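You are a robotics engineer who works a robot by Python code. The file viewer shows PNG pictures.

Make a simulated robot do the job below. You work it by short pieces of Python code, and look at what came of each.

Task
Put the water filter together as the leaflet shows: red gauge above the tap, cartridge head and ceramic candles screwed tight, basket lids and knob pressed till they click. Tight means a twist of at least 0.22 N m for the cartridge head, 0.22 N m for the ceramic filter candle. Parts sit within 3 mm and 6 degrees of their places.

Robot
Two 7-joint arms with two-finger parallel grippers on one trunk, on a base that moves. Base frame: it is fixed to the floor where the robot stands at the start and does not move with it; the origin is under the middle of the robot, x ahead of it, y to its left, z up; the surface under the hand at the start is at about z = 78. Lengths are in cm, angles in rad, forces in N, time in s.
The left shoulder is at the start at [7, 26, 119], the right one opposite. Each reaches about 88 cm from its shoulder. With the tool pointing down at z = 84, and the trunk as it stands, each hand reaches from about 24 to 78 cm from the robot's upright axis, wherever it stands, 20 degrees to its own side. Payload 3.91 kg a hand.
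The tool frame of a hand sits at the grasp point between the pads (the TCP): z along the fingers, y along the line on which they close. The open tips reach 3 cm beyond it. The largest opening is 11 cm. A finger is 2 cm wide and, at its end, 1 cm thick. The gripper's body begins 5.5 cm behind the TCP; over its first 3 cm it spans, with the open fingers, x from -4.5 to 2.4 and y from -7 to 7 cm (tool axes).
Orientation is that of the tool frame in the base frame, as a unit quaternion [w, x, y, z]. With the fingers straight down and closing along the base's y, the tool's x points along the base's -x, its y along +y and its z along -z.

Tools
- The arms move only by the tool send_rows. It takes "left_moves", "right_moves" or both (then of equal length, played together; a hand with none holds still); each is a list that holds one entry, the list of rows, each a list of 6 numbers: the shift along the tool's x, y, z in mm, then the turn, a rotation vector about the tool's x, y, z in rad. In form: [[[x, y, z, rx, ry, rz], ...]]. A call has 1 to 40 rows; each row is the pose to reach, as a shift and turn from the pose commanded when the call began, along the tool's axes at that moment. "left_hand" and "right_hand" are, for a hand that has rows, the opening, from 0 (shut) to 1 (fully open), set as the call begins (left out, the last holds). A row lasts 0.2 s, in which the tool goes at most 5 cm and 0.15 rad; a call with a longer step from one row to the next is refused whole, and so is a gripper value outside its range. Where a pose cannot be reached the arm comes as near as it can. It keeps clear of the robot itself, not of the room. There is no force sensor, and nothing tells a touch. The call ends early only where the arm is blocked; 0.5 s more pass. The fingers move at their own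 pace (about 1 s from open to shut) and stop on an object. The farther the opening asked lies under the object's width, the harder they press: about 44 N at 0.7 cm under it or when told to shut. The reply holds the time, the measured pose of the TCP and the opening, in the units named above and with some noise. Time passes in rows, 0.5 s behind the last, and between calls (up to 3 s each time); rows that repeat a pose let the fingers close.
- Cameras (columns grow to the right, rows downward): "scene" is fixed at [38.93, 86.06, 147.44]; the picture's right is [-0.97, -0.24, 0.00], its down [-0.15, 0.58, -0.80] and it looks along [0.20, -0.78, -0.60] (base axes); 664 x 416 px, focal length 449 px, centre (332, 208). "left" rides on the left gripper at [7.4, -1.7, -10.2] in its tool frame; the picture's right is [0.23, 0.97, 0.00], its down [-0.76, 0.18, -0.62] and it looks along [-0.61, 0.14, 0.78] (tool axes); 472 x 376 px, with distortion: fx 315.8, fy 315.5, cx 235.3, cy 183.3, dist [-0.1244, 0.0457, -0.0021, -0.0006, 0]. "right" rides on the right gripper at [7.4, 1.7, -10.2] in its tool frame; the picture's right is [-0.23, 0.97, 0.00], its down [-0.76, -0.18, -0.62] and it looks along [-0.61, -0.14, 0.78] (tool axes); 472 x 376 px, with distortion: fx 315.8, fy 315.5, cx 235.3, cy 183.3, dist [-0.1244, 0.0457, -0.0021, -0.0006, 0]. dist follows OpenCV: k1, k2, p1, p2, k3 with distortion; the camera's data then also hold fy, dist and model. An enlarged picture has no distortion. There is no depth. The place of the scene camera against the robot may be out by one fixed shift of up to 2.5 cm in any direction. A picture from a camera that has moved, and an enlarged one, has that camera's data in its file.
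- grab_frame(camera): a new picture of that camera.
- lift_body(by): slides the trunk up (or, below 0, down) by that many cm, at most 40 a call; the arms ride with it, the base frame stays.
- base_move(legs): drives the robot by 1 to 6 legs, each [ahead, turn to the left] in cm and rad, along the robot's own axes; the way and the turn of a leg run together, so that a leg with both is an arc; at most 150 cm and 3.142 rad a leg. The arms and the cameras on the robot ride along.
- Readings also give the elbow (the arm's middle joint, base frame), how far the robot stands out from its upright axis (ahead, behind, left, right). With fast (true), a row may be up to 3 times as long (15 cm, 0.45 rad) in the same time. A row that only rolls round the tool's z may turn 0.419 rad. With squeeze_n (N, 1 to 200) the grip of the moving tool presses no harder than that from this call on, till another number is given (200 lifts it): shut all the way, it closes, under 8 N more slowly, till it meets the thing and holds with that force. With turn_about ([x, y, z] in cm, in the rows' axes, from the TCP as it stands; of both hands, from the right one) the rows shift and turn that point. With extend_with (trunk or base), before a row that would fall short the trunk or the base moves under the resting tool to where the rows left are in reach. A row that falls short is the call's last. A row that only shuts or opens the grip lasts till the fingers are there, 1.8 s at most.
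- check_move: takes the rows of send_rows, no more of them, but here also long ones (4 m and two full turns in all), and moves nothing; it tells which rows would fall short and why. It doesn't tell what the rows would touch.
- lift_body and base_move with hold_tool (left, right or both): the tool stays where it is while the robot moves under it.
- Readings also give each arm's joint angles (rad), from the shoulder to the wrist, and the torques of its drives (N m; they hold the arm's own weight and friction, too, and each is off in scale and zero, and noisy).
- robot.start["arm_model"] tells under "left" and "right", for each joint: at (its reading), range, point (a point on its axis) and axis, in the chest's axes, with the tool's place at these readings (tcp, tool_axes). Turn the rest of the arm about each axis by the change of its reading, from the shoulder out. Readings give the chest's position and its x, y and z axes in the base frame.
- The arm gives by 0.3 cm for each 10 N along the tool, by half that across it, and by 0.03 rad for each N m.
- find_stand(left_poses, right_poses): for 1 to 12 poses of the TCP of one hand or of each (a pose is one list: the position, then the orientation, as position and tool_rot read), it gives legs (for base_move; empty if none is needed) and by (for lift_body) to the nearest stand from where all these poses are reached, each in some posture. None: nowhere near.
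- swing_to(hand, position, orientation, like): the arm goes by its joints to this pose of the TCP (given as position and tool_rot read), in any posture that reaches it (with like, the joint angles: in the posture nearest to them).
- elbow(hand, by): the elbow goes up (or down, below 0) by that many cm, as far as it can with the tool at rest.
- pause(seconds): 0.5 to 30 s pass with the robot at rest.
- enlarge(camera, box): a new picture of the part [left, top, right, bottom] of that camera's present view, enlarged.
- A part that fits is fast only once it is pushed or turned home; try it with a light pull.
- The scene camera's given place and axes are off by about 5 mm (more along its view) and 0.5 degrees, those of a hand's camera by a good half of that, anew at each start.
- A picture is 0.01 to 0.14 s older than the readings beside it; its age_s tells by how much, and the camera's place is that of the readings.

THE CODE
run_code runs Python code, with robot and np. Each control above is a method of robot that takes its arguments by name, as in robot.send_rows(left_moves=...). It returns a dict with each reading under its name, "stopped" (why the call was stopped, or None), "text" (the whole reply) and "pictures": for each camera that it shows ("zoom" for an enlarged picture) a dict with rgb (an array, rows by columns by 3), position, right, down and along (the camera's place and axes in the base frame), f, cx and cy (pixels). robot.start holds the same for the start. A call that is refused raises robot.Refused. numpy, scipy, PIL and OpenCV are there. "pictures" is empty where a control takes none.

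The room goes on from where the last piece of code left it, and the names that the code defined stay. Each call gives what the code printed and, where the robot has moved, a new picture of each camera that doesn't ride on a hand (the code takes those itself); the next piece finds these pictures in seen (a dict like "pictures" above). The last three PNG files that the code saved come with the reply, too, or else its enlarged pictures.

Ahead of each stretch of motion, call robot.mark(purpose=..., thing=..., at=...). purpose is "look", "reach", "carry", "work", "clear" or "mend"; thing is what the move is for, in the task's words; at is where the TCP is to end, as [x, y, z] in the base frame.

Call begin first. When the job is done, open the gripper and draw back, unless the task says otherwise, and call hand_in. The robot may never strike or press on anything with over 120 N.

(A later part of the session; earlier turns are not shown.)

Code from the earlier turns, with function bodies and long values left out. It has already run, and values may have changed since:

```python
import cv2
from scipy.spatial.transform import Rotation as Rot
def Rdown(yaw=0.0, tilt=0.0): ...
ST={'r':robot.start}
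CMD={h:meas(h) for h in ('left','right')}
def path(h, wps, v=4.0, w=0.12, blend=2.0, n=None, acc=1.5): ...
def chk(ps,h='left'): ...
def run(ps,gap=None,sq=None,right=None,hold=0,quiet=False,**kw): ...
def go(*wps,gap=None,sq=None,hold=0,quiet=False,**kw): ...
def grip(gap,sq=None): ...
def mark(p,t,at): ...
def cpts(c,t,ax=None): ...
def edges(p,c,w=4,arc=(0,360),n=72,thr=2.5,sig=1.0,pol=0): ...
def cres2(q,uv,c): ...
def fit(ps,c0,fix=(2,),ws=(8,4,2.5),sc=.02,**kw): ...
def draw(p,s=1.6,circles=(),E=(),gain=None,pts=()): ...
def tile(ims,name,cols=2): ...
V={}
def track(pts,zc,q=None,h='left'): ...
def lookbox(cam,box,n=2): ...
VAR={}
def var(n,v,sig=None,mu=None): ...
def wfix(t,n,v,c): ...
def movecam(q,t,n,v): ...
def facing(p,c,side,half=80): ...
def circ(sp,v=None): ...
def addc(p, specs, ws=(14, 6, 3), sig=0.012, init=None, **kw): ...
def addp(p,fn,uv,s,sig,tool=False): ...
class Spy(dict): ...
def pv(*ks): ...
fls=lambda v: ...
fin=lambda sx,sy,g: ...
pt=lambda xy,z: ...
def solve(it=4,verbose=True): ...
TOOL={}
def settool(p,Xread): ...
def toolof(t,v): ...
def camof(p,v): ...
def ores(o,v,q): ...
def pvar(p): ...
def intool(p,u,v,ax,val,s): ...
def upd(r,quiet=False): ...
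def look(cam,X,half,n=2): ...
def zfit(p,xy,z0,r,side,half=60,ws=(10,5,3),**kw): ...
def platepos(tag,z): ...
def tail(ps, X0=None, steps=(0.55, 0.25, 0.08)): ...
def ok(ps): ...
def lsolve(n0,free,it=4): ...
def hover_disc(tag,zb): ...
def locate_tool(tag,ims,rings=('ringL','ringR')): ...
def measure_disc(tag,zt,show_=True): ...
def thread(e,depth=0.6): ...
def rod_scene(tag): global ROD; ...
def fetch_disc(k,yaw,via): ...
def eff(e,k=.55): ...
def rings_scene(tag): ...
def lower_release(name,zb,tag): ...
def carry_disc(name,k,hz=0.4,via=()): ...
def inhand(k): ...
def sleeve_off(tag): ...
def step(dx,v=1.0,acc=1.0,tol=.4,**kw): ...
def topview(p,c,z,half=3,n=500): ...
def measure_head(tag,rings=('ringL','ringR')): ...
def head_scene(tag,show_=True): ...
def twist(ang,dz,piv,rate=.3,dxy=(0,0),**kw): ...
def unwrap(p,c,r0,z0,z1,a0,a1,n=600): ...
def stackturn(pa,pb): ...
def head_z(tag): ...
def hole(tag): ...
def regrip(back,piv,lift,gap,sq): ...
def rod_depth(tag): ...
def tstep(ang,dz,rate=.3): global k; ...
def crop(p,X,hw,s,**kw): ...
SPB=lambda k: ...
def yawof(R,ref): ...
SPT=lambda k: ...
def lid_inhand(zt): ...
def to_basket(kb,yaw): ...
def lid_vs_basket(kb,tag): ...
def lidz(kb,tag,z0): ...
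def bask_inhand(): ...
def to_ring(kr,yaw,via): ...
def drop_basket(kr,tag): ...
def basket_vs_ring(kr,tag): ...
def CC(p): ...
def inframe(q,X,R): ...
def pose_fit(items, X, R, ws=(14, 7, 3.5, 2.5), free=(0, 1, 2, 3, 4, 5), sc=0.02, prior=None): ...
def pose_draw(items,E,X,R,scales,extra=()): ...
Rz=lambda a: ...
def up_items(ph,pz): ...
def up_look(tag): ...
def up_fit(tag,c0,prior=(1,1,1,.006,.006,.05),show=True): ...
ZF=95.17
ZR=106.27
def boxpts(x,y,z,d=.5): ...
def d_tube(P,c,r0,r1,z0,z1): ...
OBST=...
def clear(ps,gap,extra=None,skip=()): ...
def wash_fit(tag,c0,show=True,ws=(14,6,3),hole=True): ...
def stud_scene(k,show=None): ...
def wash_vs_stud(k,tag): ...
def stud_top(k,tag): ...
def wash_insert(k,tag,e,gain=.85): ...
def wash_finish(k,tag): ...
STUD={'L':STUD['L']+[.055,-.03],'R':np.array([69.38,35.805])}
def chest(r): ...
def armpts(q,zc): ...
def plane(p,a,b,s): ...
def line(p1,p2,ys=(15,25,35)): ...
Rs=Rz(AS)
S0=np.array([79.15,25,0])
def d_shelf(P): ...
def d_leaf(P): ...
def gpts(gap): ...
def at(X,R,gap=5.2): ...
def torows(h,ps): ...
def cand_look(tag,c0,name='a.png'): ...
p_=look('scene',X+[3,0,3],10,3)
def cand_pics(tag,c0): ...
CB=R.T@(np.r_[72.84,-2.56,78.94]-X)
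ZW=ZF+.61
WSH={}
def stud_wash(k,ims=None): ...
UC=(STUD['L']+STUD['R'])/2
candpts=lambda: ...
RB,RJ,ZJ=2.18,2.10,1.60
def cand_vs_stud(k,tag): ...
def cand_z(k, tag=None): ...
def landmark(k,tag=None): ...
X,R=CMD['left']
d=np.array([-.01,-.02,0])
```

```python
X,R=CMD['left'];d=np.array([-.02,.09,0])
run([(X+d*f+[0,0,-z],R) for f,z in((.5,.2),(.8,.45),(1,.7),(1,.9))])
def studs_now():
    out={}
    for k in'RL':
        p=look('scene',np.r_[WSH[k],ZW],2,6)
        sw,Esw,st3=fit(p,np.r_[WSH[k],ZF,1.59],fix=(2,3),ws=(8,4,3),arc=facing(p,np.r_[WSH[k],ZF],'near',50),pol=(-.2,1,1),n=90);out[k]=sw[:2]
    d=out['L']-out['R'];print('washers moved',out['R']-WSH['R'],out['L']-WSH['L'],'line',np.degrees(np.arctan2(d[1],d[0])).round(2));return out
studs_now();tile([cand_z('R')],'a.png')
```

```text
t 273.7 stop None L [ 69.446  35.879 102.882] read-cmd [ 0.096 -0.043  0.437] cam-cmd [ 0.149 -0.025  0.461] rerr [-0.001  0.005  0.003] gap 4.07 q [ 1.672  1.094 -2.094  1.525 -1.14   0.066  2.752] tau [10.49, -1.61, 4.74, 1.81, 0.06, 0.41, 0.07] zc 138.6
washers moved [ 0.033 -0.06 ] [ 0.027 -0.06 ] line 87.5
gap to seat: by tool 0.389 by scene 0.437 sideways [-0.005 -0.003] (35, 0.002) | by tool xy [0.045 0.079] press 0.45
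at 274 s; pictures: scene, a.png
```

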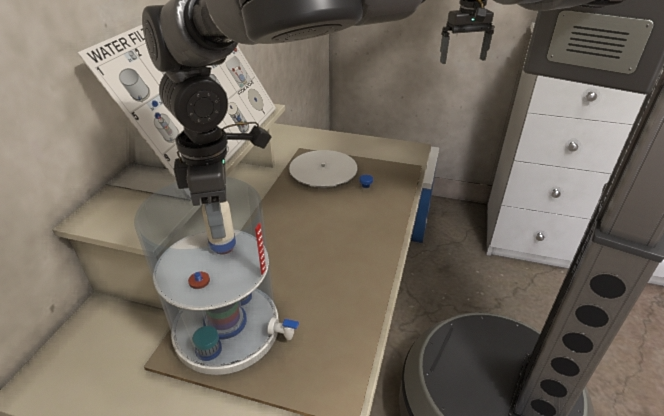

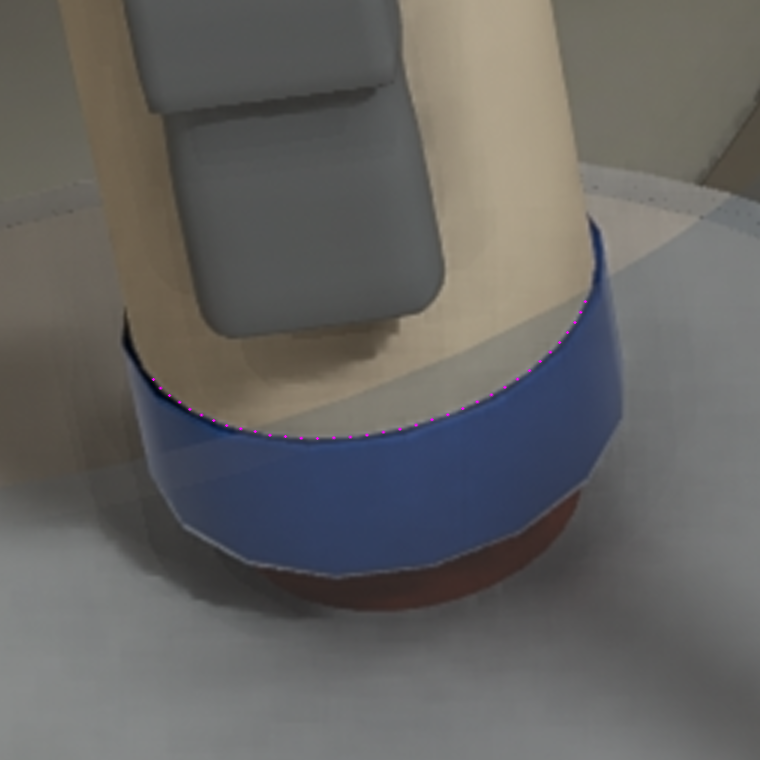

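```python
def shift_between(pa,pb,X,half=2.2,n=160):
    # shift on the level of X between two scene pictures
    A=topview(pa,X,X[2],half,n).astype(np.float32).mean(2);B_=topview(pb,X,X[2],half,n).astype(np.float32).mean(2)
    w=np.eye(2,3,dtype=np.float32);cc,w=cv2.findTransformECC(A,B_,w,cv2.MOTION_TRANSLATION,(3,200,1e-6),None,3)
    return np.array([w[0,2],-w[1,2]])*2*half/(n-1),round(cc,3)
def lower_check():
    p=look('scene',np.r_[VAR['ring']+[-3,2],83],10,6)
    print('tap lever',shift_between(V['low_before'],p,np.array([56.8,40.3,85.1]),1.6),'basket L',shift_between(V['low_before'],p,np.r_[VAR['ringL'],84.67],2.3))
    return p
pL=lower_check()
pj=look('scene',np.r_[UC,94.0],10.5,10);V['joint']=pj
q=CC(pj);dv=UC-q['position'][:2];dv/=np.linalg.norm(dv);nv=np.array([dv[1],-dv[0]])
pl_=look('scene',np.r_[UC+9*nv,94.5],2,10);pr_=look('scene',np.r_[UC-9*nv,94.5],2,10);pn_=look('scene',np.r_[UC-9*dv,94.5],2,10)
tile([crop(pl_,np.r_[UC+9*nv,94.5],320,4,gain=(50,130)),crop(pr_,np.r_[UC-9*nv,94.5],320,4,gain=(50,130)),crop(pn_,np.r_[UC-9*dv,94.5],320,4,gain=(40,170))],'a.png',cols=3)
```

```text
tap lever (array([ 0.006, -0.003], dtype=float32), 0.275) basket L (array([-0.009,  0.008], dtype=float32), 0.947)
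at 274 s; pictures: a.png
```

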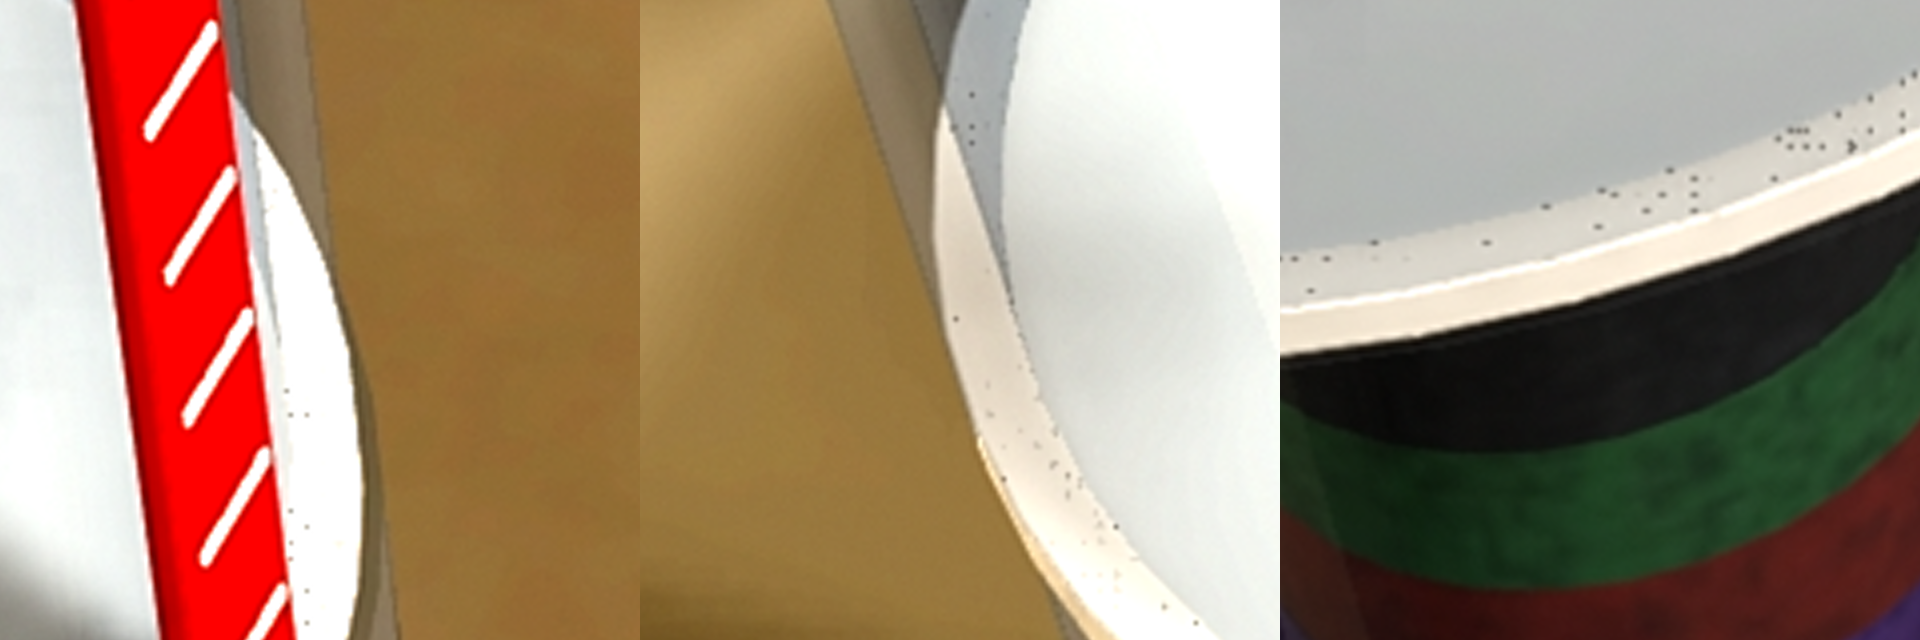

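```python
for k in'RL': STUD[k]=STUD[k]+[.03,-.06];WSH[k]=WSH[k]+[.03,-.06]
def tau7(n=1):
    return ST['r']['left_joint torques'][6]
mark('work','ceramic filter candle',CMD['left'][0]+[0,0,-.4])
PIV=np.array([0.,0.,0.]);TURN=0
r=twist(5.6,-.14,PIV,rate=.3,dxy=(-.08,.06));TURN+=5.6
studs_now();tile([cand_z('R')],'a.png')
```

```text
t 277.8 stop None L [ 69.438  35.706 102.701] read-cmd [ 0.156 -0.243  0.397] cam-cmd [ 0.233 -0.29   0.418] rerr [-0.001  0.004  0.006] gap 4.07 q [ 1.751  1.08  -2.21   1.546 -1.093  0.098 -2.813] tau [11.57, -2.75, 4.66, 1.48, 0.51, 0.12, -0.21] zc 138.02
washers moved [-0.009 -0.045] [-0.023 -0.059] line 87.55
gap to seat: by tool 0.208 by scene 0.278 sideways [-0.032 -0.02 ] (35, 0.003) | by tool xy [ 0.015 -0.033] press 0.41
at 278 s; pictures: scene, a.png
```

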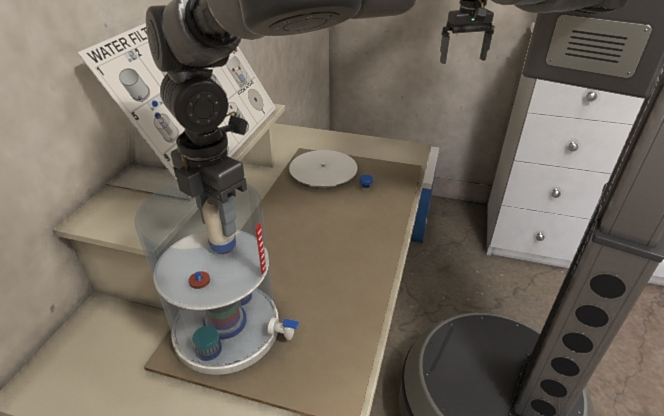

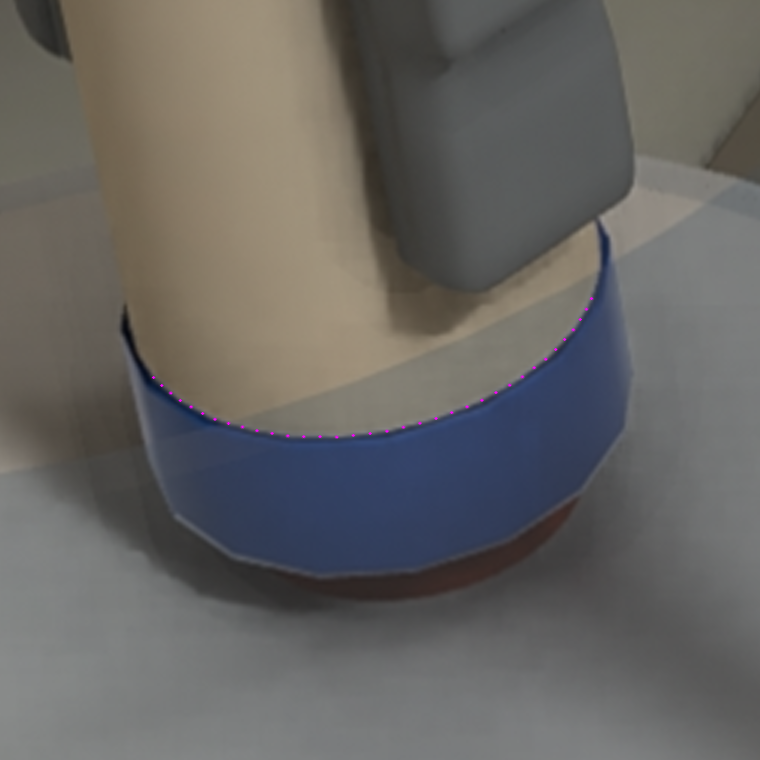

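```python
def axis_now(k):
    o=studs_now();return o[k]+(STUD[k]-WSH[k])
def rewind(k,back=None,gap=5.0,free=(.06,0.)):
    ax=axis_now(k);X,R=CMD['left'];zt=TOOL[ST['r']['time']][0][2]
    Xn=np.r_[ax-np.array(free),zt];run([((X+Xn)/2,R),(Xn,R)],gap=gap,hold=1)
    assert ST['r']['left_finger_gap']>gap-.3
    print('open: tool - axis',TOOL[ST['r']['time']][0][:2]-ax)
    if back is None: back=2.86-ST['r']['left_joint angles'][6]
    twist(-back,0,PIV,rate=.41)
    X,R=toolof(ST['r']['time'],VAR);print('wound back: tool - axis',X[:2]-ax);return ax
ax=rewind('R')
def cand_in_tool(k,ax):
    X,R=toolof(ST['r']['time'],VAR);zb=X[2]-CB[2];ht=look('left',np.r_[ax,zb+8.6],2.6,3);hb=look('left',np.r_[ax,zb+1],3.6,3)
    ct,Et,st=fit(ht,np.r_[ax,zb+8.97,1.204],fix=(3,),ws=(20,10,5,3),arc=(0,360),thr=1.0)
    cj,Ej,st2=fit(hb,np.r_[ax,ct[2]-8.97+ZJ,RJ],fix=(2,3),ws=(12,6,3),arc=facing(hb,np.r_[ax,zb],'near',75),pol=(-1,-1,-.5))
    a,b=R.T@(ct[:3]-X),R.T@(cj[:3]-X);print('top in tool',a,st,'junction in tool',b,st2,'gap to seat',round(ct[2]-8.97-ZW,3))
    tile([draw(hb,1.9,E=Ej,gain=(5,170)),draw(ht,1.9,E=Et,gain=(5,170))],'a.png');return a,b
a,b=cand_in_tool('R',ax)
```

```text
washers moved [-0.008 -0.044] [-0.023 -0.059] line 87.55
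t 278.8 stop None L [ 69.4    35.565 102.733] read-cmd [ 0.049 -0.028  0.029] cam-cmd [ 0.049 -0.218  0.036] rerr [-0.002  0.004 -0.004] gap 5.06 q [ 1.751  1.077 -2.21   1.552 -1.093  0.094 -2.813] tau [13.98, -2.17, 6.5, -0.55, 0.31, -0.08, -0.19] zc 137.89
open: tool - axis [-0.011 -0.123]
t 282.1 stop None L [ 69.52   35.578 102.659] read-cmd [ 0.099  0.012 -0.021] cam-cmd [ 0.239 -0.232 -0.062] rerr [ 0.001  0.004 -0.001] gap 5.06 q [ 1.393  1.124 -1.637  1.487 -1.339 -0.058  2.752] tau [13.89, 2.53, 6.73, 0.74, 0.02, -0.13, -0.06] zc 138.52
wound back: tool - axis [ 0.109 -0.11 ]
top in tool [-0.028  0.271 -2.333] (66, 0.003) junction in tool [0.004 0.246 5.037] (30, 0.003) gap to seat 0.243
at 282 s; pictures: scene, a.png
```

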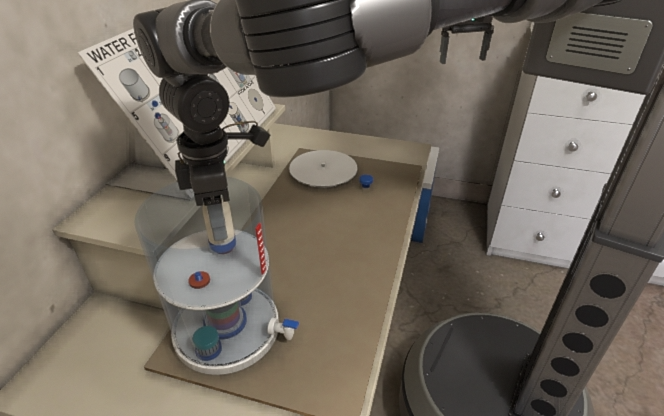

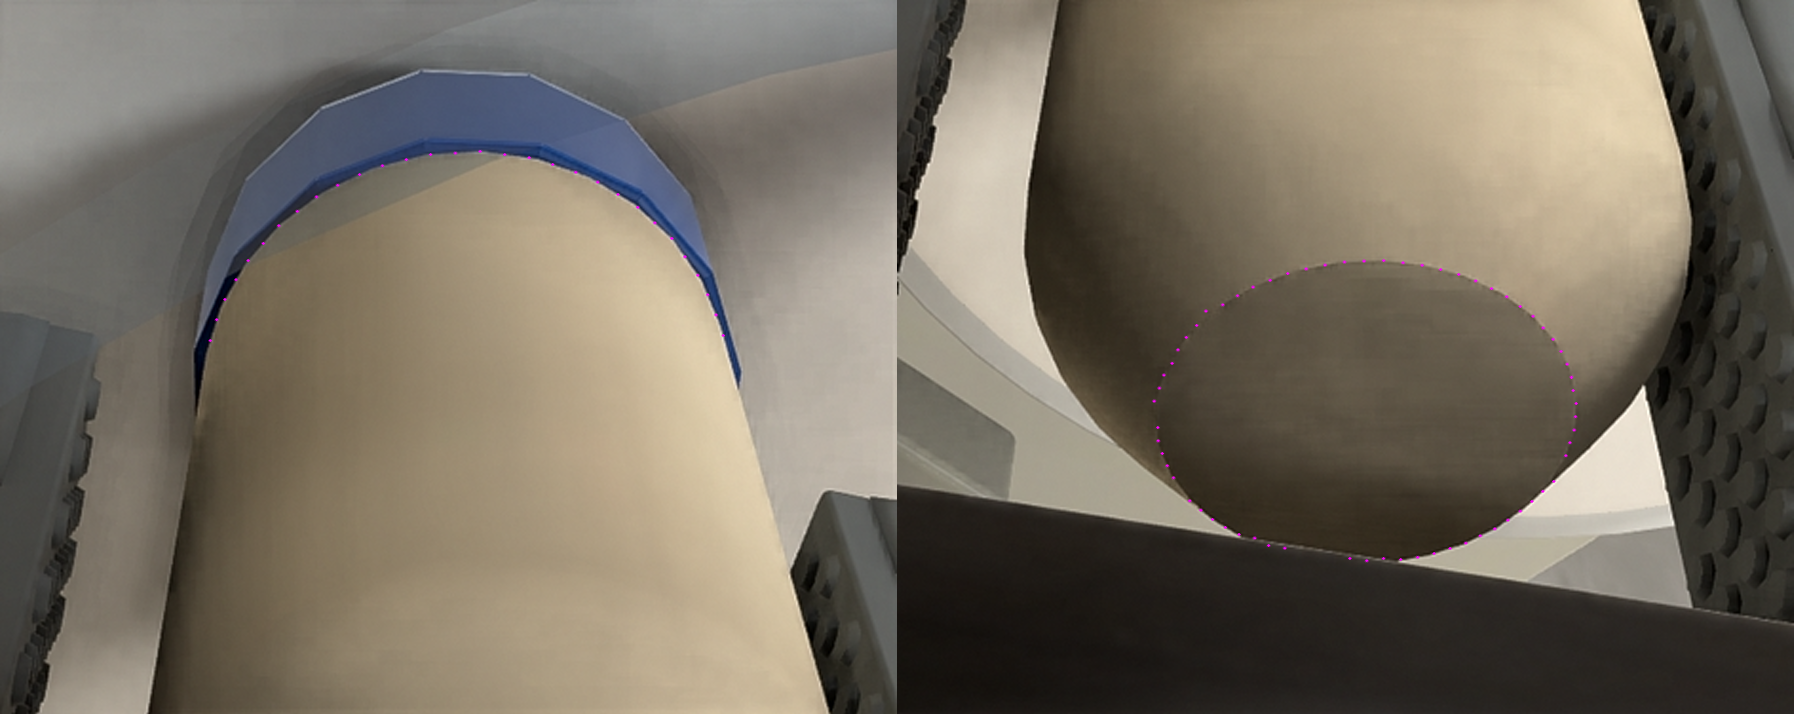

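```python
def regrasp(a,b,bias=(0,0),sq=35,press=.45):
    global CB
    X,R=CMD['left'];Xt,Rt=toolof(ST['r']['time'],VAR);c=(a*.6+b*.4);d=Rt@np.r_[c[:2],0];d[2]=0
    run([(X+d,R)],gap=0,sq=sq,hold=2)
    CB=np.array([0,0,a[2]+8.97]);X,R=CMD['left']
    run([(X+np.r_[bias,-press]*f,R) for f in(.5,1)])
regrasp(a,b,bias=(-.05,.08))
studs_now()
r=twist(ST['r']['left_joint angles'][6]+2.85,-.14,PIV,rate=.3,dxy=(0,0))
studs_now();tile([cand_z('R')],'a.png')
```

```text
t 283.2 stop None L [ 69.368  35.793 102.627] read-cmd [ 0.125 -0.072 -0.071] cam-cmd [ 0.142 -0.186 -0.076] rerr [0.001 0.004 0.002] gap 4.03 q [ 1.391  1.131 -1.637  1.491 -1.337 -0.058  2.749] tau [13.73, 3.72, 6.78, 0.2, -0.09, -0.1, -0.1] zc 138.52
t 283.9 stop None L [ 69.361  35.818 102.619] read-cmd [ 0.165 -0.112  0.369] cam-cmd [ 0.188 -0.257  0.367] rerr [0.001 0.004 0.003] gap 4.03 q [ 1.388  1.131 -1.635  1.485 -1.335 -0.056  2.744] tau [9.74, 2.98, 4.34, 0.02, -0.36, -0.06, -0.11] zc 138.49
washers moved [-0.015  0.011] [-0.031  0.   ] line 87.56
t 288.1 stop None L [ 69.374  35.818 102.582] read-cmd [ 0.245 -0.192  0.479] cam-cmd [ 0.133 -0.177  0.464] rerr [0.001 0.005 0.002] gap 4.03 q [ 1.749  1.073 -2.241  1.541 -1.059  0.101 -2.735] tau [10.61, -1.45, 2.37, -0.2, -0.37, -0.02, -0.12] zc 138.41
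washers moved [-0.059  0.028] [-0.054  0.011] line 87.41
gap to seat: by tool 0.166 by scene 0.078 sideways [-0.039 -0.025] (35, 0.002) | by tool xy [-0.062  0.091] press 0.47
at 288 s; pictures: scene, a.png
```

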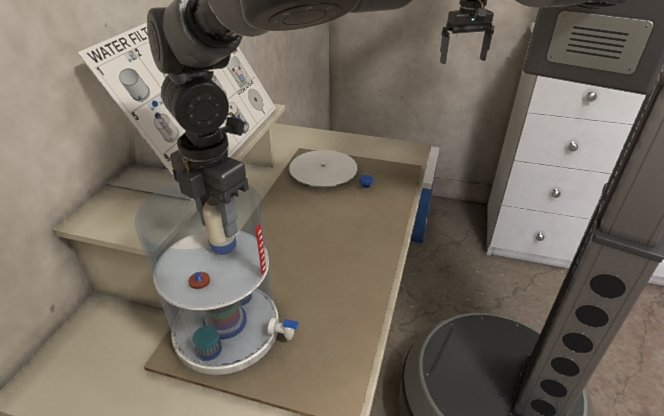

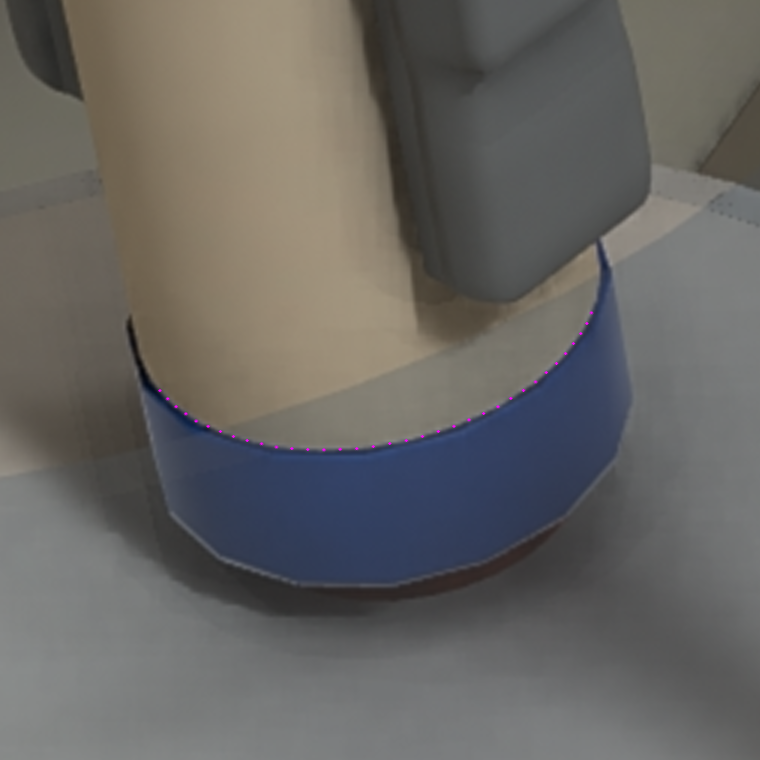

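```python
TURN+=5.594
ax=rewind('R',free=(.12,-.17))
a,b=cand_in_tool('R',ax)
regrasp(a,b,bias=(-.05,.06),sq=24,press=.5)
def tstate():
    r=ST['r'];t=r['time'];rz=Rot.from_matrix(TOOL[t][1]@CMD['left'][1].T).as_rotvec()[2];return r['left_joint torques'][6],round(rz,4)
def tighten(first,stepa=.4,maxn=8):
    global TURN
    if first>0: twist(first,-first*.0239,PIV,rate=.3);TURN+=first
    for i in range(maxn):
        tq,rz=tstate();print('   turn',round(TURN,2),'tau7',tq,'lag',rz)
        if tq<-.36 or rz>.011 or ST['r']['left_joint angles'][6]-stepa<-2.92: break
        twist(stepa,-stepa*.0239,PIV,rate=.2);TURN+=stepa
tighten(3.0)
studs_now();tile([cand_z('R')],'a.png')
```

```text
washers moved [-0.059  0.028] [-0.054  0.011] line 87.41
t 289.7 stop None L [ 69.443  35.702 102.515] read-cmd [ 0.28  -0.23  -0.122] cam-cmd [ 0.126 -0.226 -0.012] rerr [-0.001  0.004  0.002] gap 5.07 q [ 1.747  1.07  -2.239  1.541 -1.059  0.101 -2.731] tau [14.76, -3.12, 6.11, -0.09, 0.22, 0.04, -0.09] zc 138.52
open: tool - axis [ 0.083 -0.058]
t 292.9 stop None L [ 69.288  35.809 102.503] read-cmd [ 0.08  -0.13  -0.082] cam-cmd [ 0.016 -0.112 -0.076] rerr [0.    0.006 0.001] gap 5.07 q [ 1.436  1.134 -1.696  1.501 -1.321 -0.04   2.754] tau [13.67, 2.33, 6.56, 0.73, 0.18, 0.06, -0.05] zc 138.0
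wound back: tool - axis [-0.072  0.049]
top in tool [-0.019 -0.041 -2.34 ] (66, 0.003) junction in tool [ 0.016 -0.073  5.03 ] (30, 0.003) gap to seat 0.093
t 294.7 stop None L [ 69.364  35.782 102.51 ] read-cmd [ 0.099 -0.116 -0.102] cam-cmd [ 0.087 -0.092 -0.041] rerr [0.002 0.005 0.001] gap 4.07 q [ 1.435  1.133 -1.696  1.499 -1.321 -0.04   2.754] tau [14.52, 2.36, 8.1, 0.98, 0.1, 0.01, -0.08] zc 138.01
t 295.3 stop None L [ 69.356  35.773 102.512] read-cmd [ 0.139 -0.186  0.398] cam-cmd [ 0.13  -0.159  0.462] rerr [0.002 0.004 0.001] gap 4.07 q [ 1.433  1.133 -1.695  1.494 -1.319 -0.038  2.751] tau [9.97, 1.21, 5.75, 1.23, -0.02, 0.19, -0.1] zc 138.07
t 297.8 stop None L [ 69.3    35.752 102.419] read-cmd [ 0.059 -0.216  0.37 ] cam-cmd [ 0.099 -0.171  0.448] rerr [-0.003  0.001  0.003] gap 4.07 q [ 1.616  1.11  -2.009  1.524 -1.173  0.04  -0.19 ] tau [12.75, 0.04, 5.71, 1.09, 0.48, -0.09, -0.12] zc 138.32
   turn 14.19 tau7 -0.12 lag 0.0034
t 298.6 stop None L [ 69.271  35.757 102.346] read-cmd [ 0.059 -0.196  0.369] cam-cmd [ 0.04  -0.183  0.322] rerr [-0.002  0.002  0.003] gap 4.07 q [ 1.634  1.105 -2.04   1.525 -1.159  0.049 -0.586] tau [12.99, -1.81, 5.61, -0.25, 0.61, -0.31, -0.23] zc 138.33
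   turn 14.59 tau7 -0.23 lag 0.0027
t 299.5 stop None L [ 69.251  35.842 102.422] read-cmd [ 0.059 -0.176  0.369] cam-cmd [ 0.001 -0.032  0.493] rerr [-0.002  0.003  0.004] gap 4.07 q [ 1.655  1.103 -2.072  1.532 -1.145  0.054 -0.977] tau [13.29, -1.1, 5.96, 0.32, 0.76, -0.09, -0.03] zc 138.37
   turn 14.99 tau7 -0.03 lag 0.0039
t 300.2 stop None L [ 69.327  35.842 102.368] read-cmd [ 0.109 -0.076  0.298] cam-cmd [ 0.103 -0.131  0.474] rerr [-0.001  0.003  0.004] gap 4.07 q [ 1.698  1.089 -2.149  1.534 -1.108  0.079 -1.365] tau [11.87, -3.12, 5.43, 0.28, 0.9, -0.12, -0.17] zc 138.32
   turn 15.39 tau7 -0.17 lag 0.0043
t 301.0 stop None L [ 69.371  35.752 102.344] read-cmd [ 0.179 -0.266  0.378] cam-cmd [ 0.12  -0.121  0.367] rerr [-0.001  0.002  0.002] gap 4.07 q [ 1.698  1.089 -2.143  1.538 -1.114  0.073 -1.763] tau [11.49, -2.86, 5.97, 1.31, 0.74, 0.26, -0.09] zc 138.25
   turn 15.79 tau7 -0.09 lag 0.002
t 301.8 stop None L [ 69.391  35.658 102.328] read-cmd [ 0.199 -0.256  0.377] cam-cmd [ 0.14  -0.319  0.353] rerr [-0.     0.003  0.007] gap 4.07 q [ 1.717  1.084 -2.18   1.538 -1.093  0.084 -2.152] tau [12.22, -2.6, 5.52, 0.55, 0.75, -0.03, -0.01] zc 138.11
   turn 16.19 tau7 -0.01 lag 0.0075
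t 302.5 stop None L [ 69.4    35.759 102.343] read-cmd [ 0.219 -0.256  0.377] cam-cmd [ 0.139 -0.119  0.402] rerr [-0.001  0.002  0.002] gap 4.07 q [ 1.693  1.087 -2.154  1.532 -1.098  0.075 -2.564] tau [11.94, -0.9, 4.31, 0.67, 0.29, -0.06, -0.14] zc 138.62
   turn 16.59 tau7 -0.14 lag 0.0023
washers moved [0.281 0.401] [ 0.    -0.044] line 89.43
gap to seat: by tool -0.068 by scene -0.008 sideways [-0.043 -0.027] (35, 0.002) | by tool xy [-0.012  0.022] press 0.39
at 303 s; pictures: scene, a.png
```

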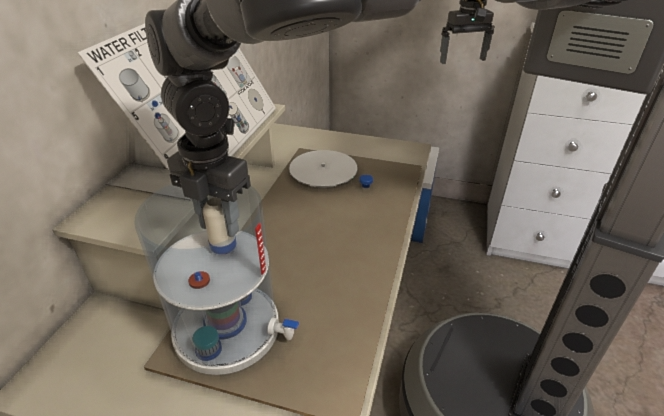

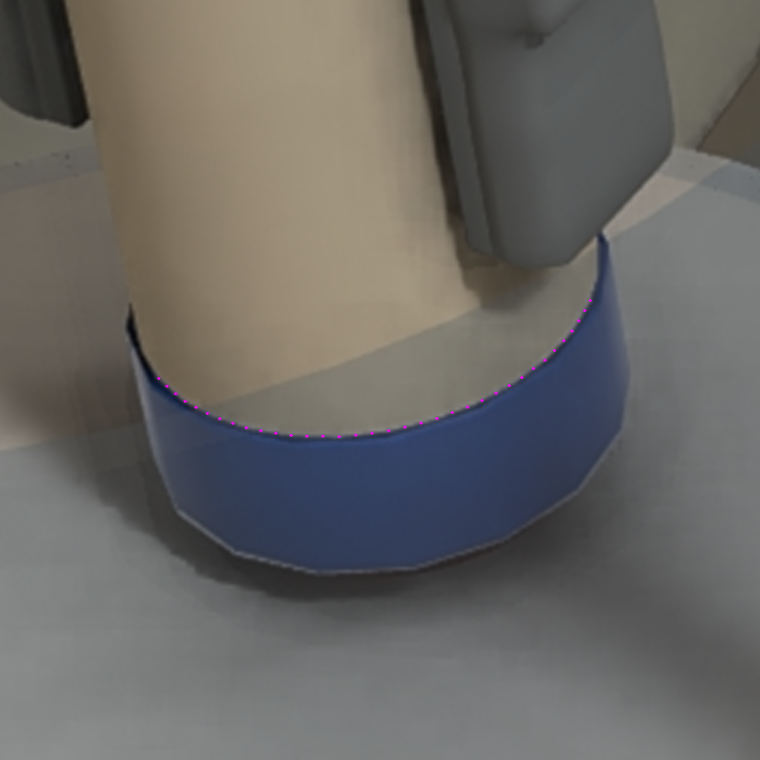

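```python
def wash_scene(k):
    p=look('scene',np.r_[WSH[k],ZW],2,6)
    its=[(p,[0,0,0,1.59],('far',80),dict(pol=(-.2,1,1)),1),(p,[0,0,-.61,1.59],('near',80),dict(pol=(-.2,1,1)),1)]
    return pose_fit(its,np.r_[WSH[k],ZW],np.eye(3),ws=(10,5,2.5),free=(0,1))[0][:2]
def axis_now(k):
    s=wash_scene('L')-WSH['L'];print('tank shift',s);return STUD[k]+s
ax=rewind('R',back=4.2,free=(.15,-.17))
a,b=cand_in_tool('R',ax)
regrasp(a,b,bias=(-.05,.08),sq=24,press=.55)
tighten(1.2,stepa=.4,maxn=8)
axis_now('R');tile([cand_z('R')],'a.png')
```

```text
tank shift [-0.005 -0.038]
t 304.0 stop None L [ 69.378  35.795 102.259] read-cmd [ 0.116 -0.024 -0.103] cam-cmd [ 0.112 -0.114 -0.065] rerr [-0.     0.002  0.002] gap 4.96 q [ 1.693  1.087 -2.152  1.536 -1.1    0.073 -2.56 ] tau [13.6, -1.79, 6.55, 0.55, 0.31, 0.0, -0.11] zc 138.58
open: tool - axis [-0.036  0.101]
t 306.7 stop None L [ 69.338  35.87  102.238] read-cmd [ 0.096  0.026 -0.143] cam-cmd [ 0.052 -0.015 -0.066] rerr [0.002 0.004 0.002] gap 4.96 q [ 1.412  1.131 -1.677  1.494 -1.316 -0.051  1.55 ] tau [14.18, 2.07, 7.08, 0.42, -0.01, 0.07, -0.09] zc 138.32
wound back: tool - axis [-0.076  0.175]
top in tool [-0.154 -0.04  -2.489] (51, 0.002) junction in tool [-0.121 -0.065  4.881] (30, 0.003) gap to seat -0.023
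t 307.7 stop None L [ 69.574  35.594 102.296] read-cmd [ 0.288 -0.137 -0.053] cam-cmd [ 0.175 -0.149 -0.041] rerr [0.002 0.005 0.001] gap 4.07 q [ 1.412  1.122 -1.677  1.485 -1.318 -0.047  1.552] tau [14.09, 2.91, 6.7, 1.6, 0.18, -0.15, -0.13] zc 138.32
t 308.4 stop None L [ 69.565  35.594 102.297] read-cmd [ 0.328 -0.217  0.497] cam-cmd [ 0.218 -0.229  0.511] rerr [0.002 0.004 0.001] gap 4.06 q [ 1.408  1.122 -1.676  1.48  -1.316 -0.047  1.546] tau [8.36, 1.38, 3.07, 0.75, -0.23, 0.5, -0.11] zc 138.27
t 309.6 stop None L [ 69.298  35.522 102.177] read-cmd [-0.022 -0.327  0.366] cam-cmd [ 0.034 -0.264  0.461] rerr [0.001 0.004 0.002] gap 4.07 q [ 1.477  1.119 -1.794  1.497 -1.26  -0.019  0.368] tau [11.07, 1.08, 4.69, -0.1, 0.49, -0.37, -0.19] zc 138.47
   turn 17.79 tau7 -0.19 lag 0.0017
t 310.4 stop None L [ 69.225  35.588 102.225] read-cmd [-0.042 -0.207  0.486] cam-cmd [-0.093 -0.252  0.455] rerr [0.    0.004 0.002] gap 4.06 q [ 1.491  1.119 -1.82   1.501 -1.248 -0.012 -0.026] tau [11.73, 2.23, 4.79, -0.38, 0.59, -0.77, -0.24] zc 138.47
   turn 18.19 tau7 -0.24 lag 0.0022
t 311.2 stop None L [ 69.278  35.687 102.182] read-cmd [ 0.018 -0.087  0.435] cam-cmd [-0.046 -0.172  0.438] rerr [0.001 0.001 0.002] gap 4.06 q [ 1.557  1.119 -1.915  1.518 -1.215  0.014 -0.405] tau [11.33, 1.72, 5.63, 0.25, 0.78, -0.94, -0.16] zc 138.1
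   turn 18.59 tau7 -0.16 lag 0.0022
t 312.1 stop None L [ 69.174  35.766 102.091] read-cmd [-0.032 -0.007  0.335] cam-cmd [-0.205 -0.096  0.377] rerr [-0.002  0.002  0.01 ] gap 4.07 q [ 1.574  1.115 -1.943  1.517 -1.201  0.023 -0.798] tau [11.94, -0.77, 5.39, -0.51, 1.1, -0.53, -0.62] zc 138.19
   turn 18.99 tau7 -0.62 lag 0.0097
tank shift [ 0.013 -0.018]
gap to seat: by tool -0.17 by scene -0.071 sideways [-0.016 -0.01 ] (35, 0.002) | by tool xy [-0.236  0.022] press 0.36
at 312 s; pictures: scene, a.png
```

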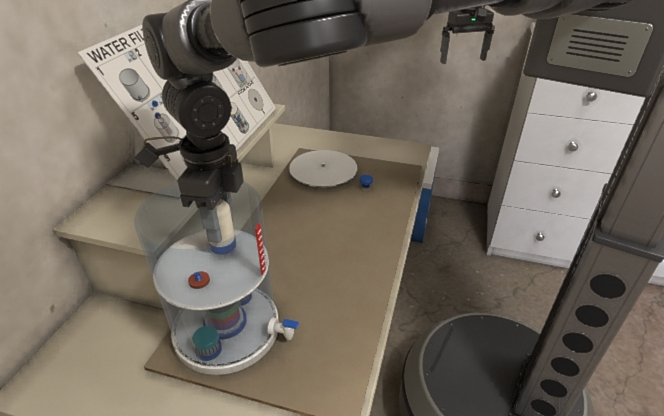

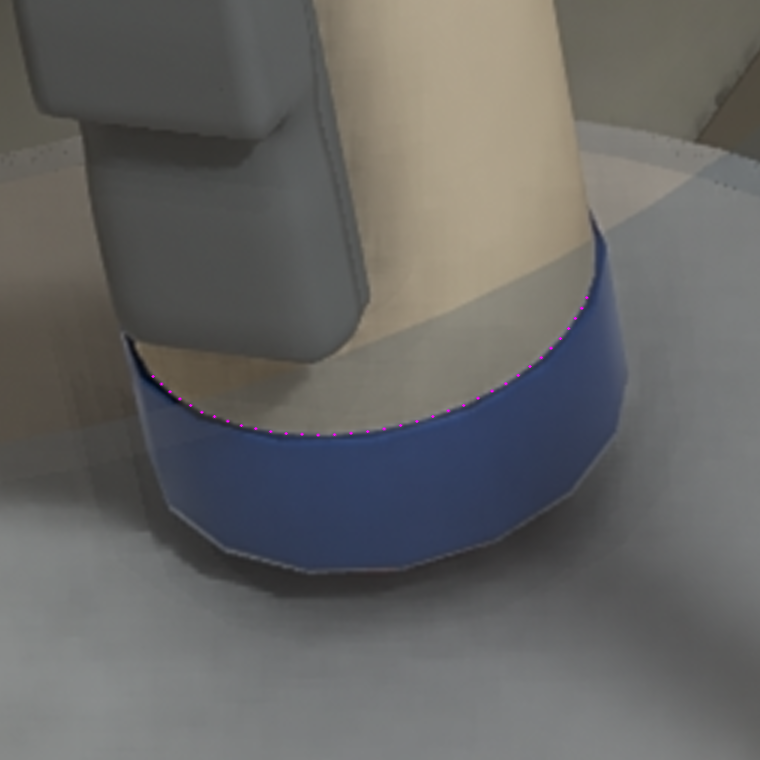

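```python
g=robot.grab_frame(camera='scene');print([k for k in g if k!='pictures'])
if 'left_joint torques' in g: print([robot.grab_frame(camera='scene')['left_joint torques'][6] for _ in range(6)])
else:
    r=robot.pause(seconds=.5);upd(r);print(tstate())
```

```text
['stopped', 'text', 'taken']
t 312.6 stop None L [ 69.177  35.767 102.091] read-cmd [-0.032 -0.007  0.335] cam-cmd [-0.199 -0.093  0.377] rerr [-0.002  0.001  0.008] gap 4.06 q [ 1.574  1.115 -1.943  1.517 -1.201  0.023 -0.799] tau [12.45, -0.97, 5.6, 0.25, 1.17, -0.47, -0.57] zc 138.19
(-0.57, np.float64(0.0082))
at 313 s; pictures: scene
```

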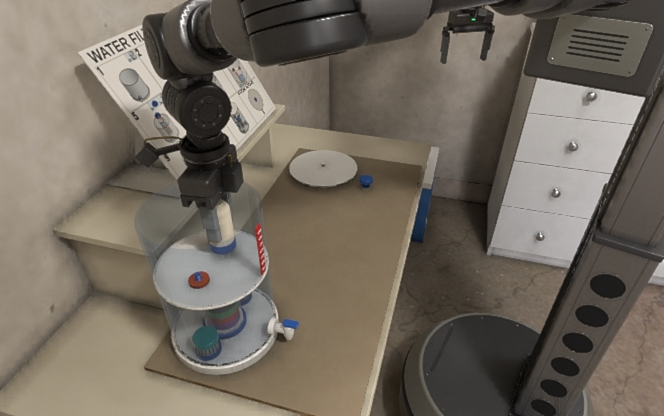

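```python
ax=axis_now('R');X,R=CMD['left'];Xt=TOOL[ST['r']['time']][0]
Xn=np.r_[ax-[.08,-.08],Xt[2]+.05]
mark('clear','ceramic filter candle',Xn+[0,0,9])
run([((X+Xn)/2,R),(Xn,R)],gap=5.0,hold=1)
a,b=cand_in_tool('R',ax)
sh=wash_scene('L')-WSH['L']
for k in'RL': STUD[k]=STUD[k]+sh;WSH[k]=WSH[k]+sh
UC=(STUD['L']+STUD['R'])/2;print(UC,UC-VAR['ring'])
OBST['tank']=lambda P:min(d_tube(P,UC,8.6,9.05,94.7,ZR),d_tube(P,VAR['ring'],8.6,9.05,79,94.7))
OBST['candR']=lambda P:d_tube(P,STUD['R'],-1,2.12,95,104.8)
for yw in(-.66,-.62,-.58,-.54,-.5):print(yw,at(np.r_[VAR['cand1'],85.7],Rdown(yw),7.0))
print(yawof(CMD['left'][1],-3))
```

```text
tank shift [ 0.017 -0.018]
t 313.6 stop None L [ 69.313  35.677 102.158] read-cmd [ 0.024 -0.045 -0.081] cam-cmd [-0.11  -0.19   0.116] rerr [-0.002  0.002 -0.003] gap 4.96 q [ 1.574  1.115 -1.943  1.517 -1.201  0.023 -0.808] tau [14.85, 0.54, 6.66, 0.47, 0.24, -0.09, -0.14] zc 138.02
top in tool [-0.043 -0.004 -2.598] (51, 0.002) junction in tool [-0.02  -0.031  4.772] (30, 0.002) gap to seat 0.006
[69.607 39.713] [ 0.21  -0.128]
-0.66 {'tank': 0.06, 'shelf': 0.19, 'leaflet': 1.55}
-0.62 {'tank': 0.45, 'shelf': 0.32, 'leaflet': 1.68}
-0.58 {'tank': 0.57, 'shelf': 0.46, 'leaflet': 1.66}
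-0.54 {'tank': 0.41, 'shelf': 0.61, 'leaflet': 1.64}
-0.5 {'tank': 0.25, 'shelf': 0.59, 'leaflet': 1.62}
-3.079999723532479
at 314 s; pictures: scene, a.png
```

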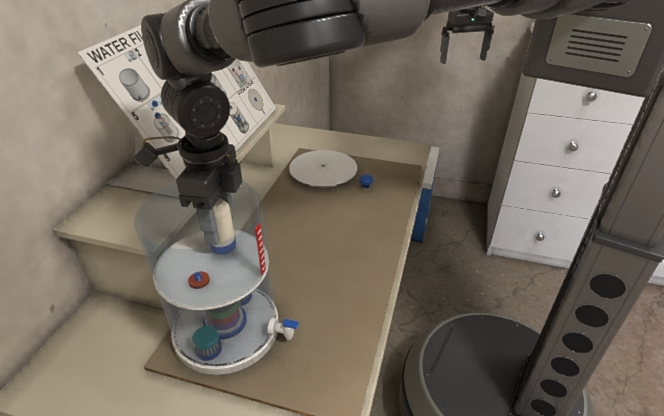

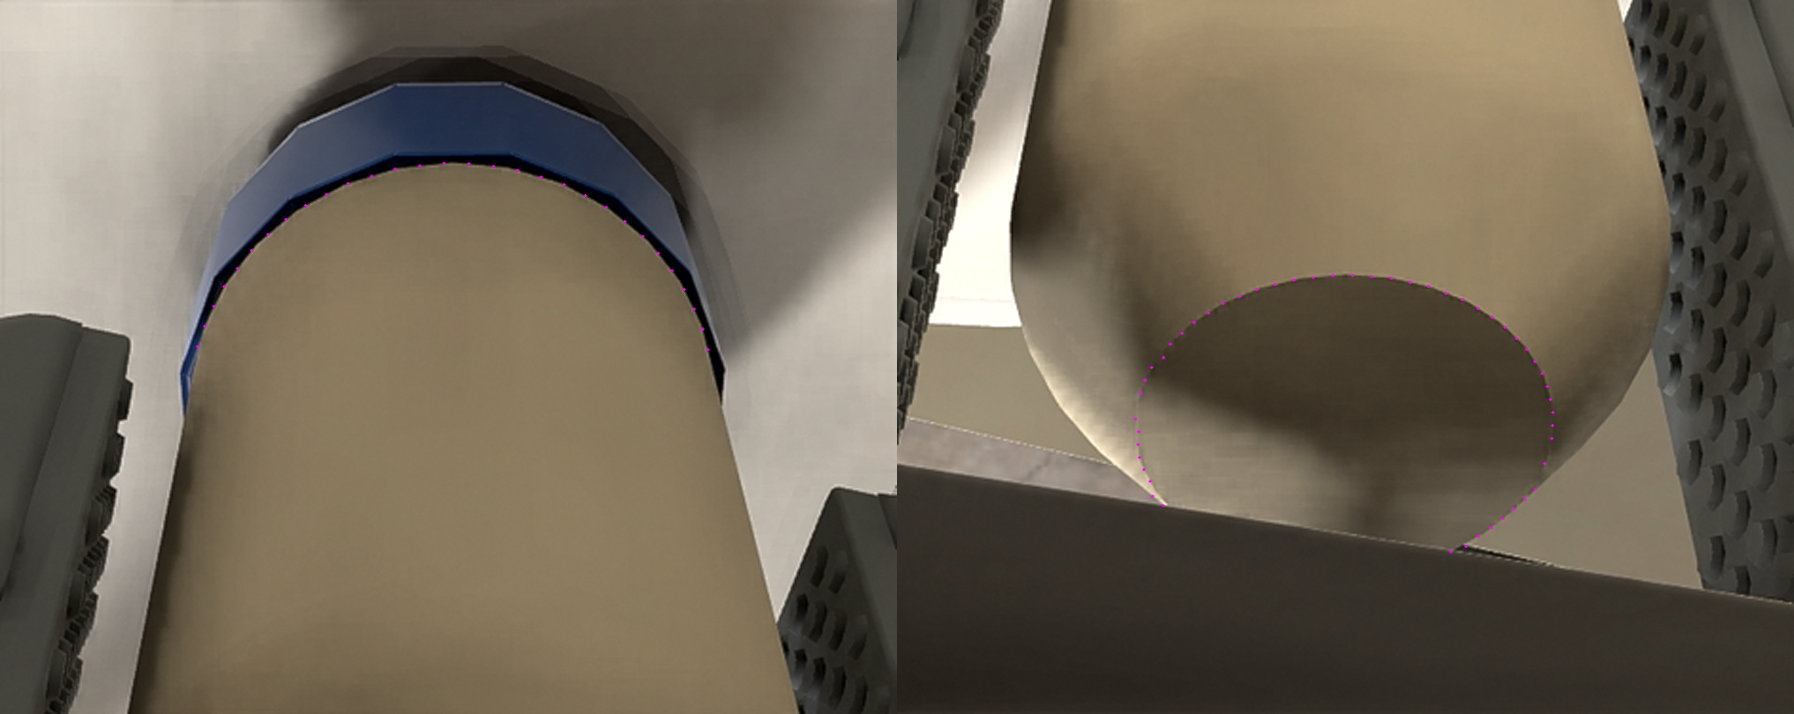

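```python
YC1=-.565;Rc=Rdown(YC1);uy=Rc[:,1];C1=np.r_[VAR['cand1'],85.7]
X,R=CMD['left']
wp=[(X+[0,0,8.6],R),(np.r_[70.5,27,111],Rdown(-2.2)),(np.r_[71.3,21.5,106],Rdown(-1.35)),(C1-2.6*uy+[0,0,12],Rc),(C1-1.6*uy+[0,0,6.3],Rc)]
ps=path('left',wp,v=3.6,w=.148,blend=1.5,acc=1.2)
for p in ps: print(p[0].round(1),round(yawof(p[1],-2),2),at(*p,5.0))
cl=clear(ps,5.0);ok(ps)
assert min(v[0] for v in cl.values())>.3
mark('reach','ceramic filter candle',C1)
run(ps)
cb=cand_look('C1a',np.r_[VAR['cand1'],78.94])
X,R=TOOL[ST['r']['time']][:2];p_=look('scene',X+[2,2,9],11,3);tile([draw(p_,2.2,gain=(0,190),pts=[S0+Rs@[0,y,z] for y in range(-45,15,3) for z in(94.7,96.3)])],'b.png')
```

```text
[ 69.4  35.8 102.9] -3.08 {'tank': 0.54, 'shelf': 9.4, 'leaflet': 11.3}
[ 69.4  35.8 104.8] -3.08 {'tank': 0.55, 'shelf': 10.28, 'leaflet': 12.14}
[ 69.4  35.8 107.9] -3.08 {'tank': 0.83, 'shelf': 12.22, 'leaflet': 13.53}
[ 69.4  35.5 110.7] -3.05 {'tank': 1.56, 'shelf': 14.19, 'leaflet': 14.55}
[ 69.6  34.  110.8] -2.9 {'tank': 1.52, 'shelf': 13.88, 'leaflet': 13.7}
[ 69.8  32.5 110.8] -2.75 {'tank': 1.6, 'shelf': 13.55, 'leaflet': 12.92}
[ 70.   31.  110.9] -2.61 {'tank': 2.06, 'shelf': 13.27, 'leaflet': 12.28}
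[ 70.2  29.6 110.9] -2.46 {'tank': 1.65, 'shelf': 13.04, 'leaflet': 11.78}
[ 70.4  28.1 111. ] -2.31 {'tank': 1.7, 'shelf': 12.86, 'leaflet': 11.37}
[ 70.5  26.8 110.8] -2.16 {'tank': 1.88, 'shelf': 12.51, 'leaflet': 10.92}
[ 70.7  25.8 109.9] -2.01 {'tank': 2.57, 'shelf': 11.61, 'leaflet': 10.28}
[ 70.8  24.8 109. ] -1.87 {'tank': 3.89, 'shelf': 10.75, 'leaflet': 9.7}
[ 71.   23.9 108.2] -1.72 {'tank': 5.32, 'shelf': 9.92, 'leaflet': 9.19}
[ 71.1  22.9 107.3] -1.57 {'tank': 6.68, 'shelf': 9.1, 'leaflet': 8.68}
[ 71.2  22.  106.4] -1.42 {'tank': 7.71, 'shelf': 8.21, 'leaflet': 8.02}
[ 71.4  21.7 105.2] -1.27 {'tank': 7.6, 'shelf': 7.05, 'leaflet': 7.25}
[ 71.6  22.1 103.6] -1.13 {'tank': 6.03, 'shelf': 5.72, 'leaflet': 6.37}
[ 71.9  22.5 102.1] -0.98 {'tank': 4.49, 'shelf': 4.61, 'leaflet': 5.56}
[ 72.1  22.9 100.5] -0.83 {'tank': 3.36, 'shelf': 3.9, 'leaflet': 4.81}
[72.3 23.3 98.9] -0.68 {'tank': 2.46, 'shelf': 3.8, 'leaflet': 4.15}
[72.5 23.7 96.9] -0.57 {'tank': 1.76, 'shelf': 3.57, 'leaflet': 3.91}
[72.8 24.2 94.1] -0.57 {'tank': 1.47, 'shelf': 3.33, 'leaflet': 3.52}
[73.  24.4 92.5] -0.57 {'tank': 1.31, 'shelf': 1.97, 'leaflet': 2.89}
[73.  24.5 92. ] -0.57 {'tank': 1.26, 'shelf': 1.63, 'leaflet': 2.64}
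clearance {'tank': (0.39, 0), 'cand1': (1.1, 23), 'shelf': (1.63, 23), 'leaflet': (2.64, 23), 'candR': (0.3, 2)}
Traceback (most recent call last):
  File "code165", line 7, in <module>
    assert min(v[0] for v in cl.values())>.3
           ^^^^^^^^^^^^^^^^^^^^^^^^^^^^^^^^^
AssertionError
at 314 s; pictures: scene
```

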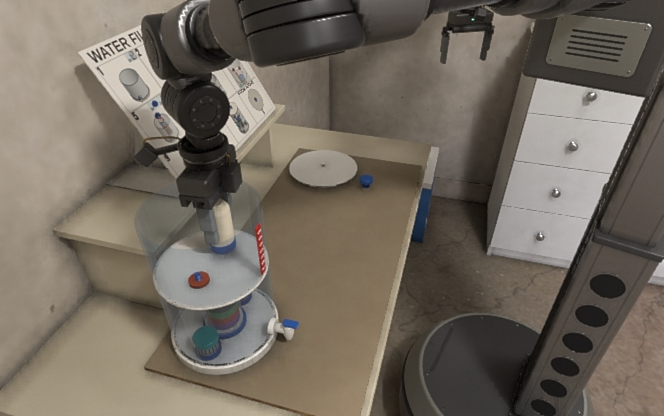

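```python
X,R=CMD['left']
wp=[(X+[0,0,9.3],R),(np.r_[70.5,27,111.5],Rdown(-2.2)),(np.r_[71.3,21.5,106],Rdown(-1.35)),(C1-2.6*uy+[0,0,12],Rc),(C1-1.6*uy+[0,0,6.3],Rc)]
ps=path('left',wp,v=3.2,w=.148,blend=1.4,acc=.8)
cl=clear(ps,5.0);ok(ps)
mark('reach','ceramic filter candle',C1)
run(ps)
cb=cand_look('C1a',np.r_[VAR['cand1'],78.94])
X,R=TOOL[ST['r']['time']][:2];p_=look('scene',X+[2,2,9],11,3);tile([draw(p_,2.2,gain=(0,190),pts=[S0+Rs@[0,y,z] for y in range(-45,15,3) for z in(94.7,96.3)])],'b.png')
ht=look('left',np.r_[VAR['cand1'],87.9],2.6,3);ct,Et,st=fit(ht,np.r_[VAR['cand1'],87.91,1.204],fix=(2,3),ws=(20,10,5,3),arc=(0,360),thr=1.0);print('top',ct,st)
```

```text
clearance {'tank': (0.36, 0), 'cand1': (1.1, 25), 'shelf': (1.63, 25), 'leaflet': (2.64, 25), 'candR': (0.3, 3)}
t 319.1 stop None L [73.027 24.332 91.857] read-cmd [ 0.007 -0.062 -0.15 ] cam-cmd [ 0.022 -0.238 -0.137] rerr [0.004 0.005 0.001] gap 4.96 q [ 1.34   0.761 -1.927  1.225 -1.037  0.01   1.801] tau [18.74, 2.15, 5.83, 0.0, 0.21, -0.11, -0.21] zc 138.18
C1a base [73.771 25.823 78.94   2.05 ] (24, 0.016) in tool [ 0.083  1.646 12.919]
top [73.939 25.808 87.91   1.204] (67, 0.003)
at 319 s; pictures: scene, a.png, b.png
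```

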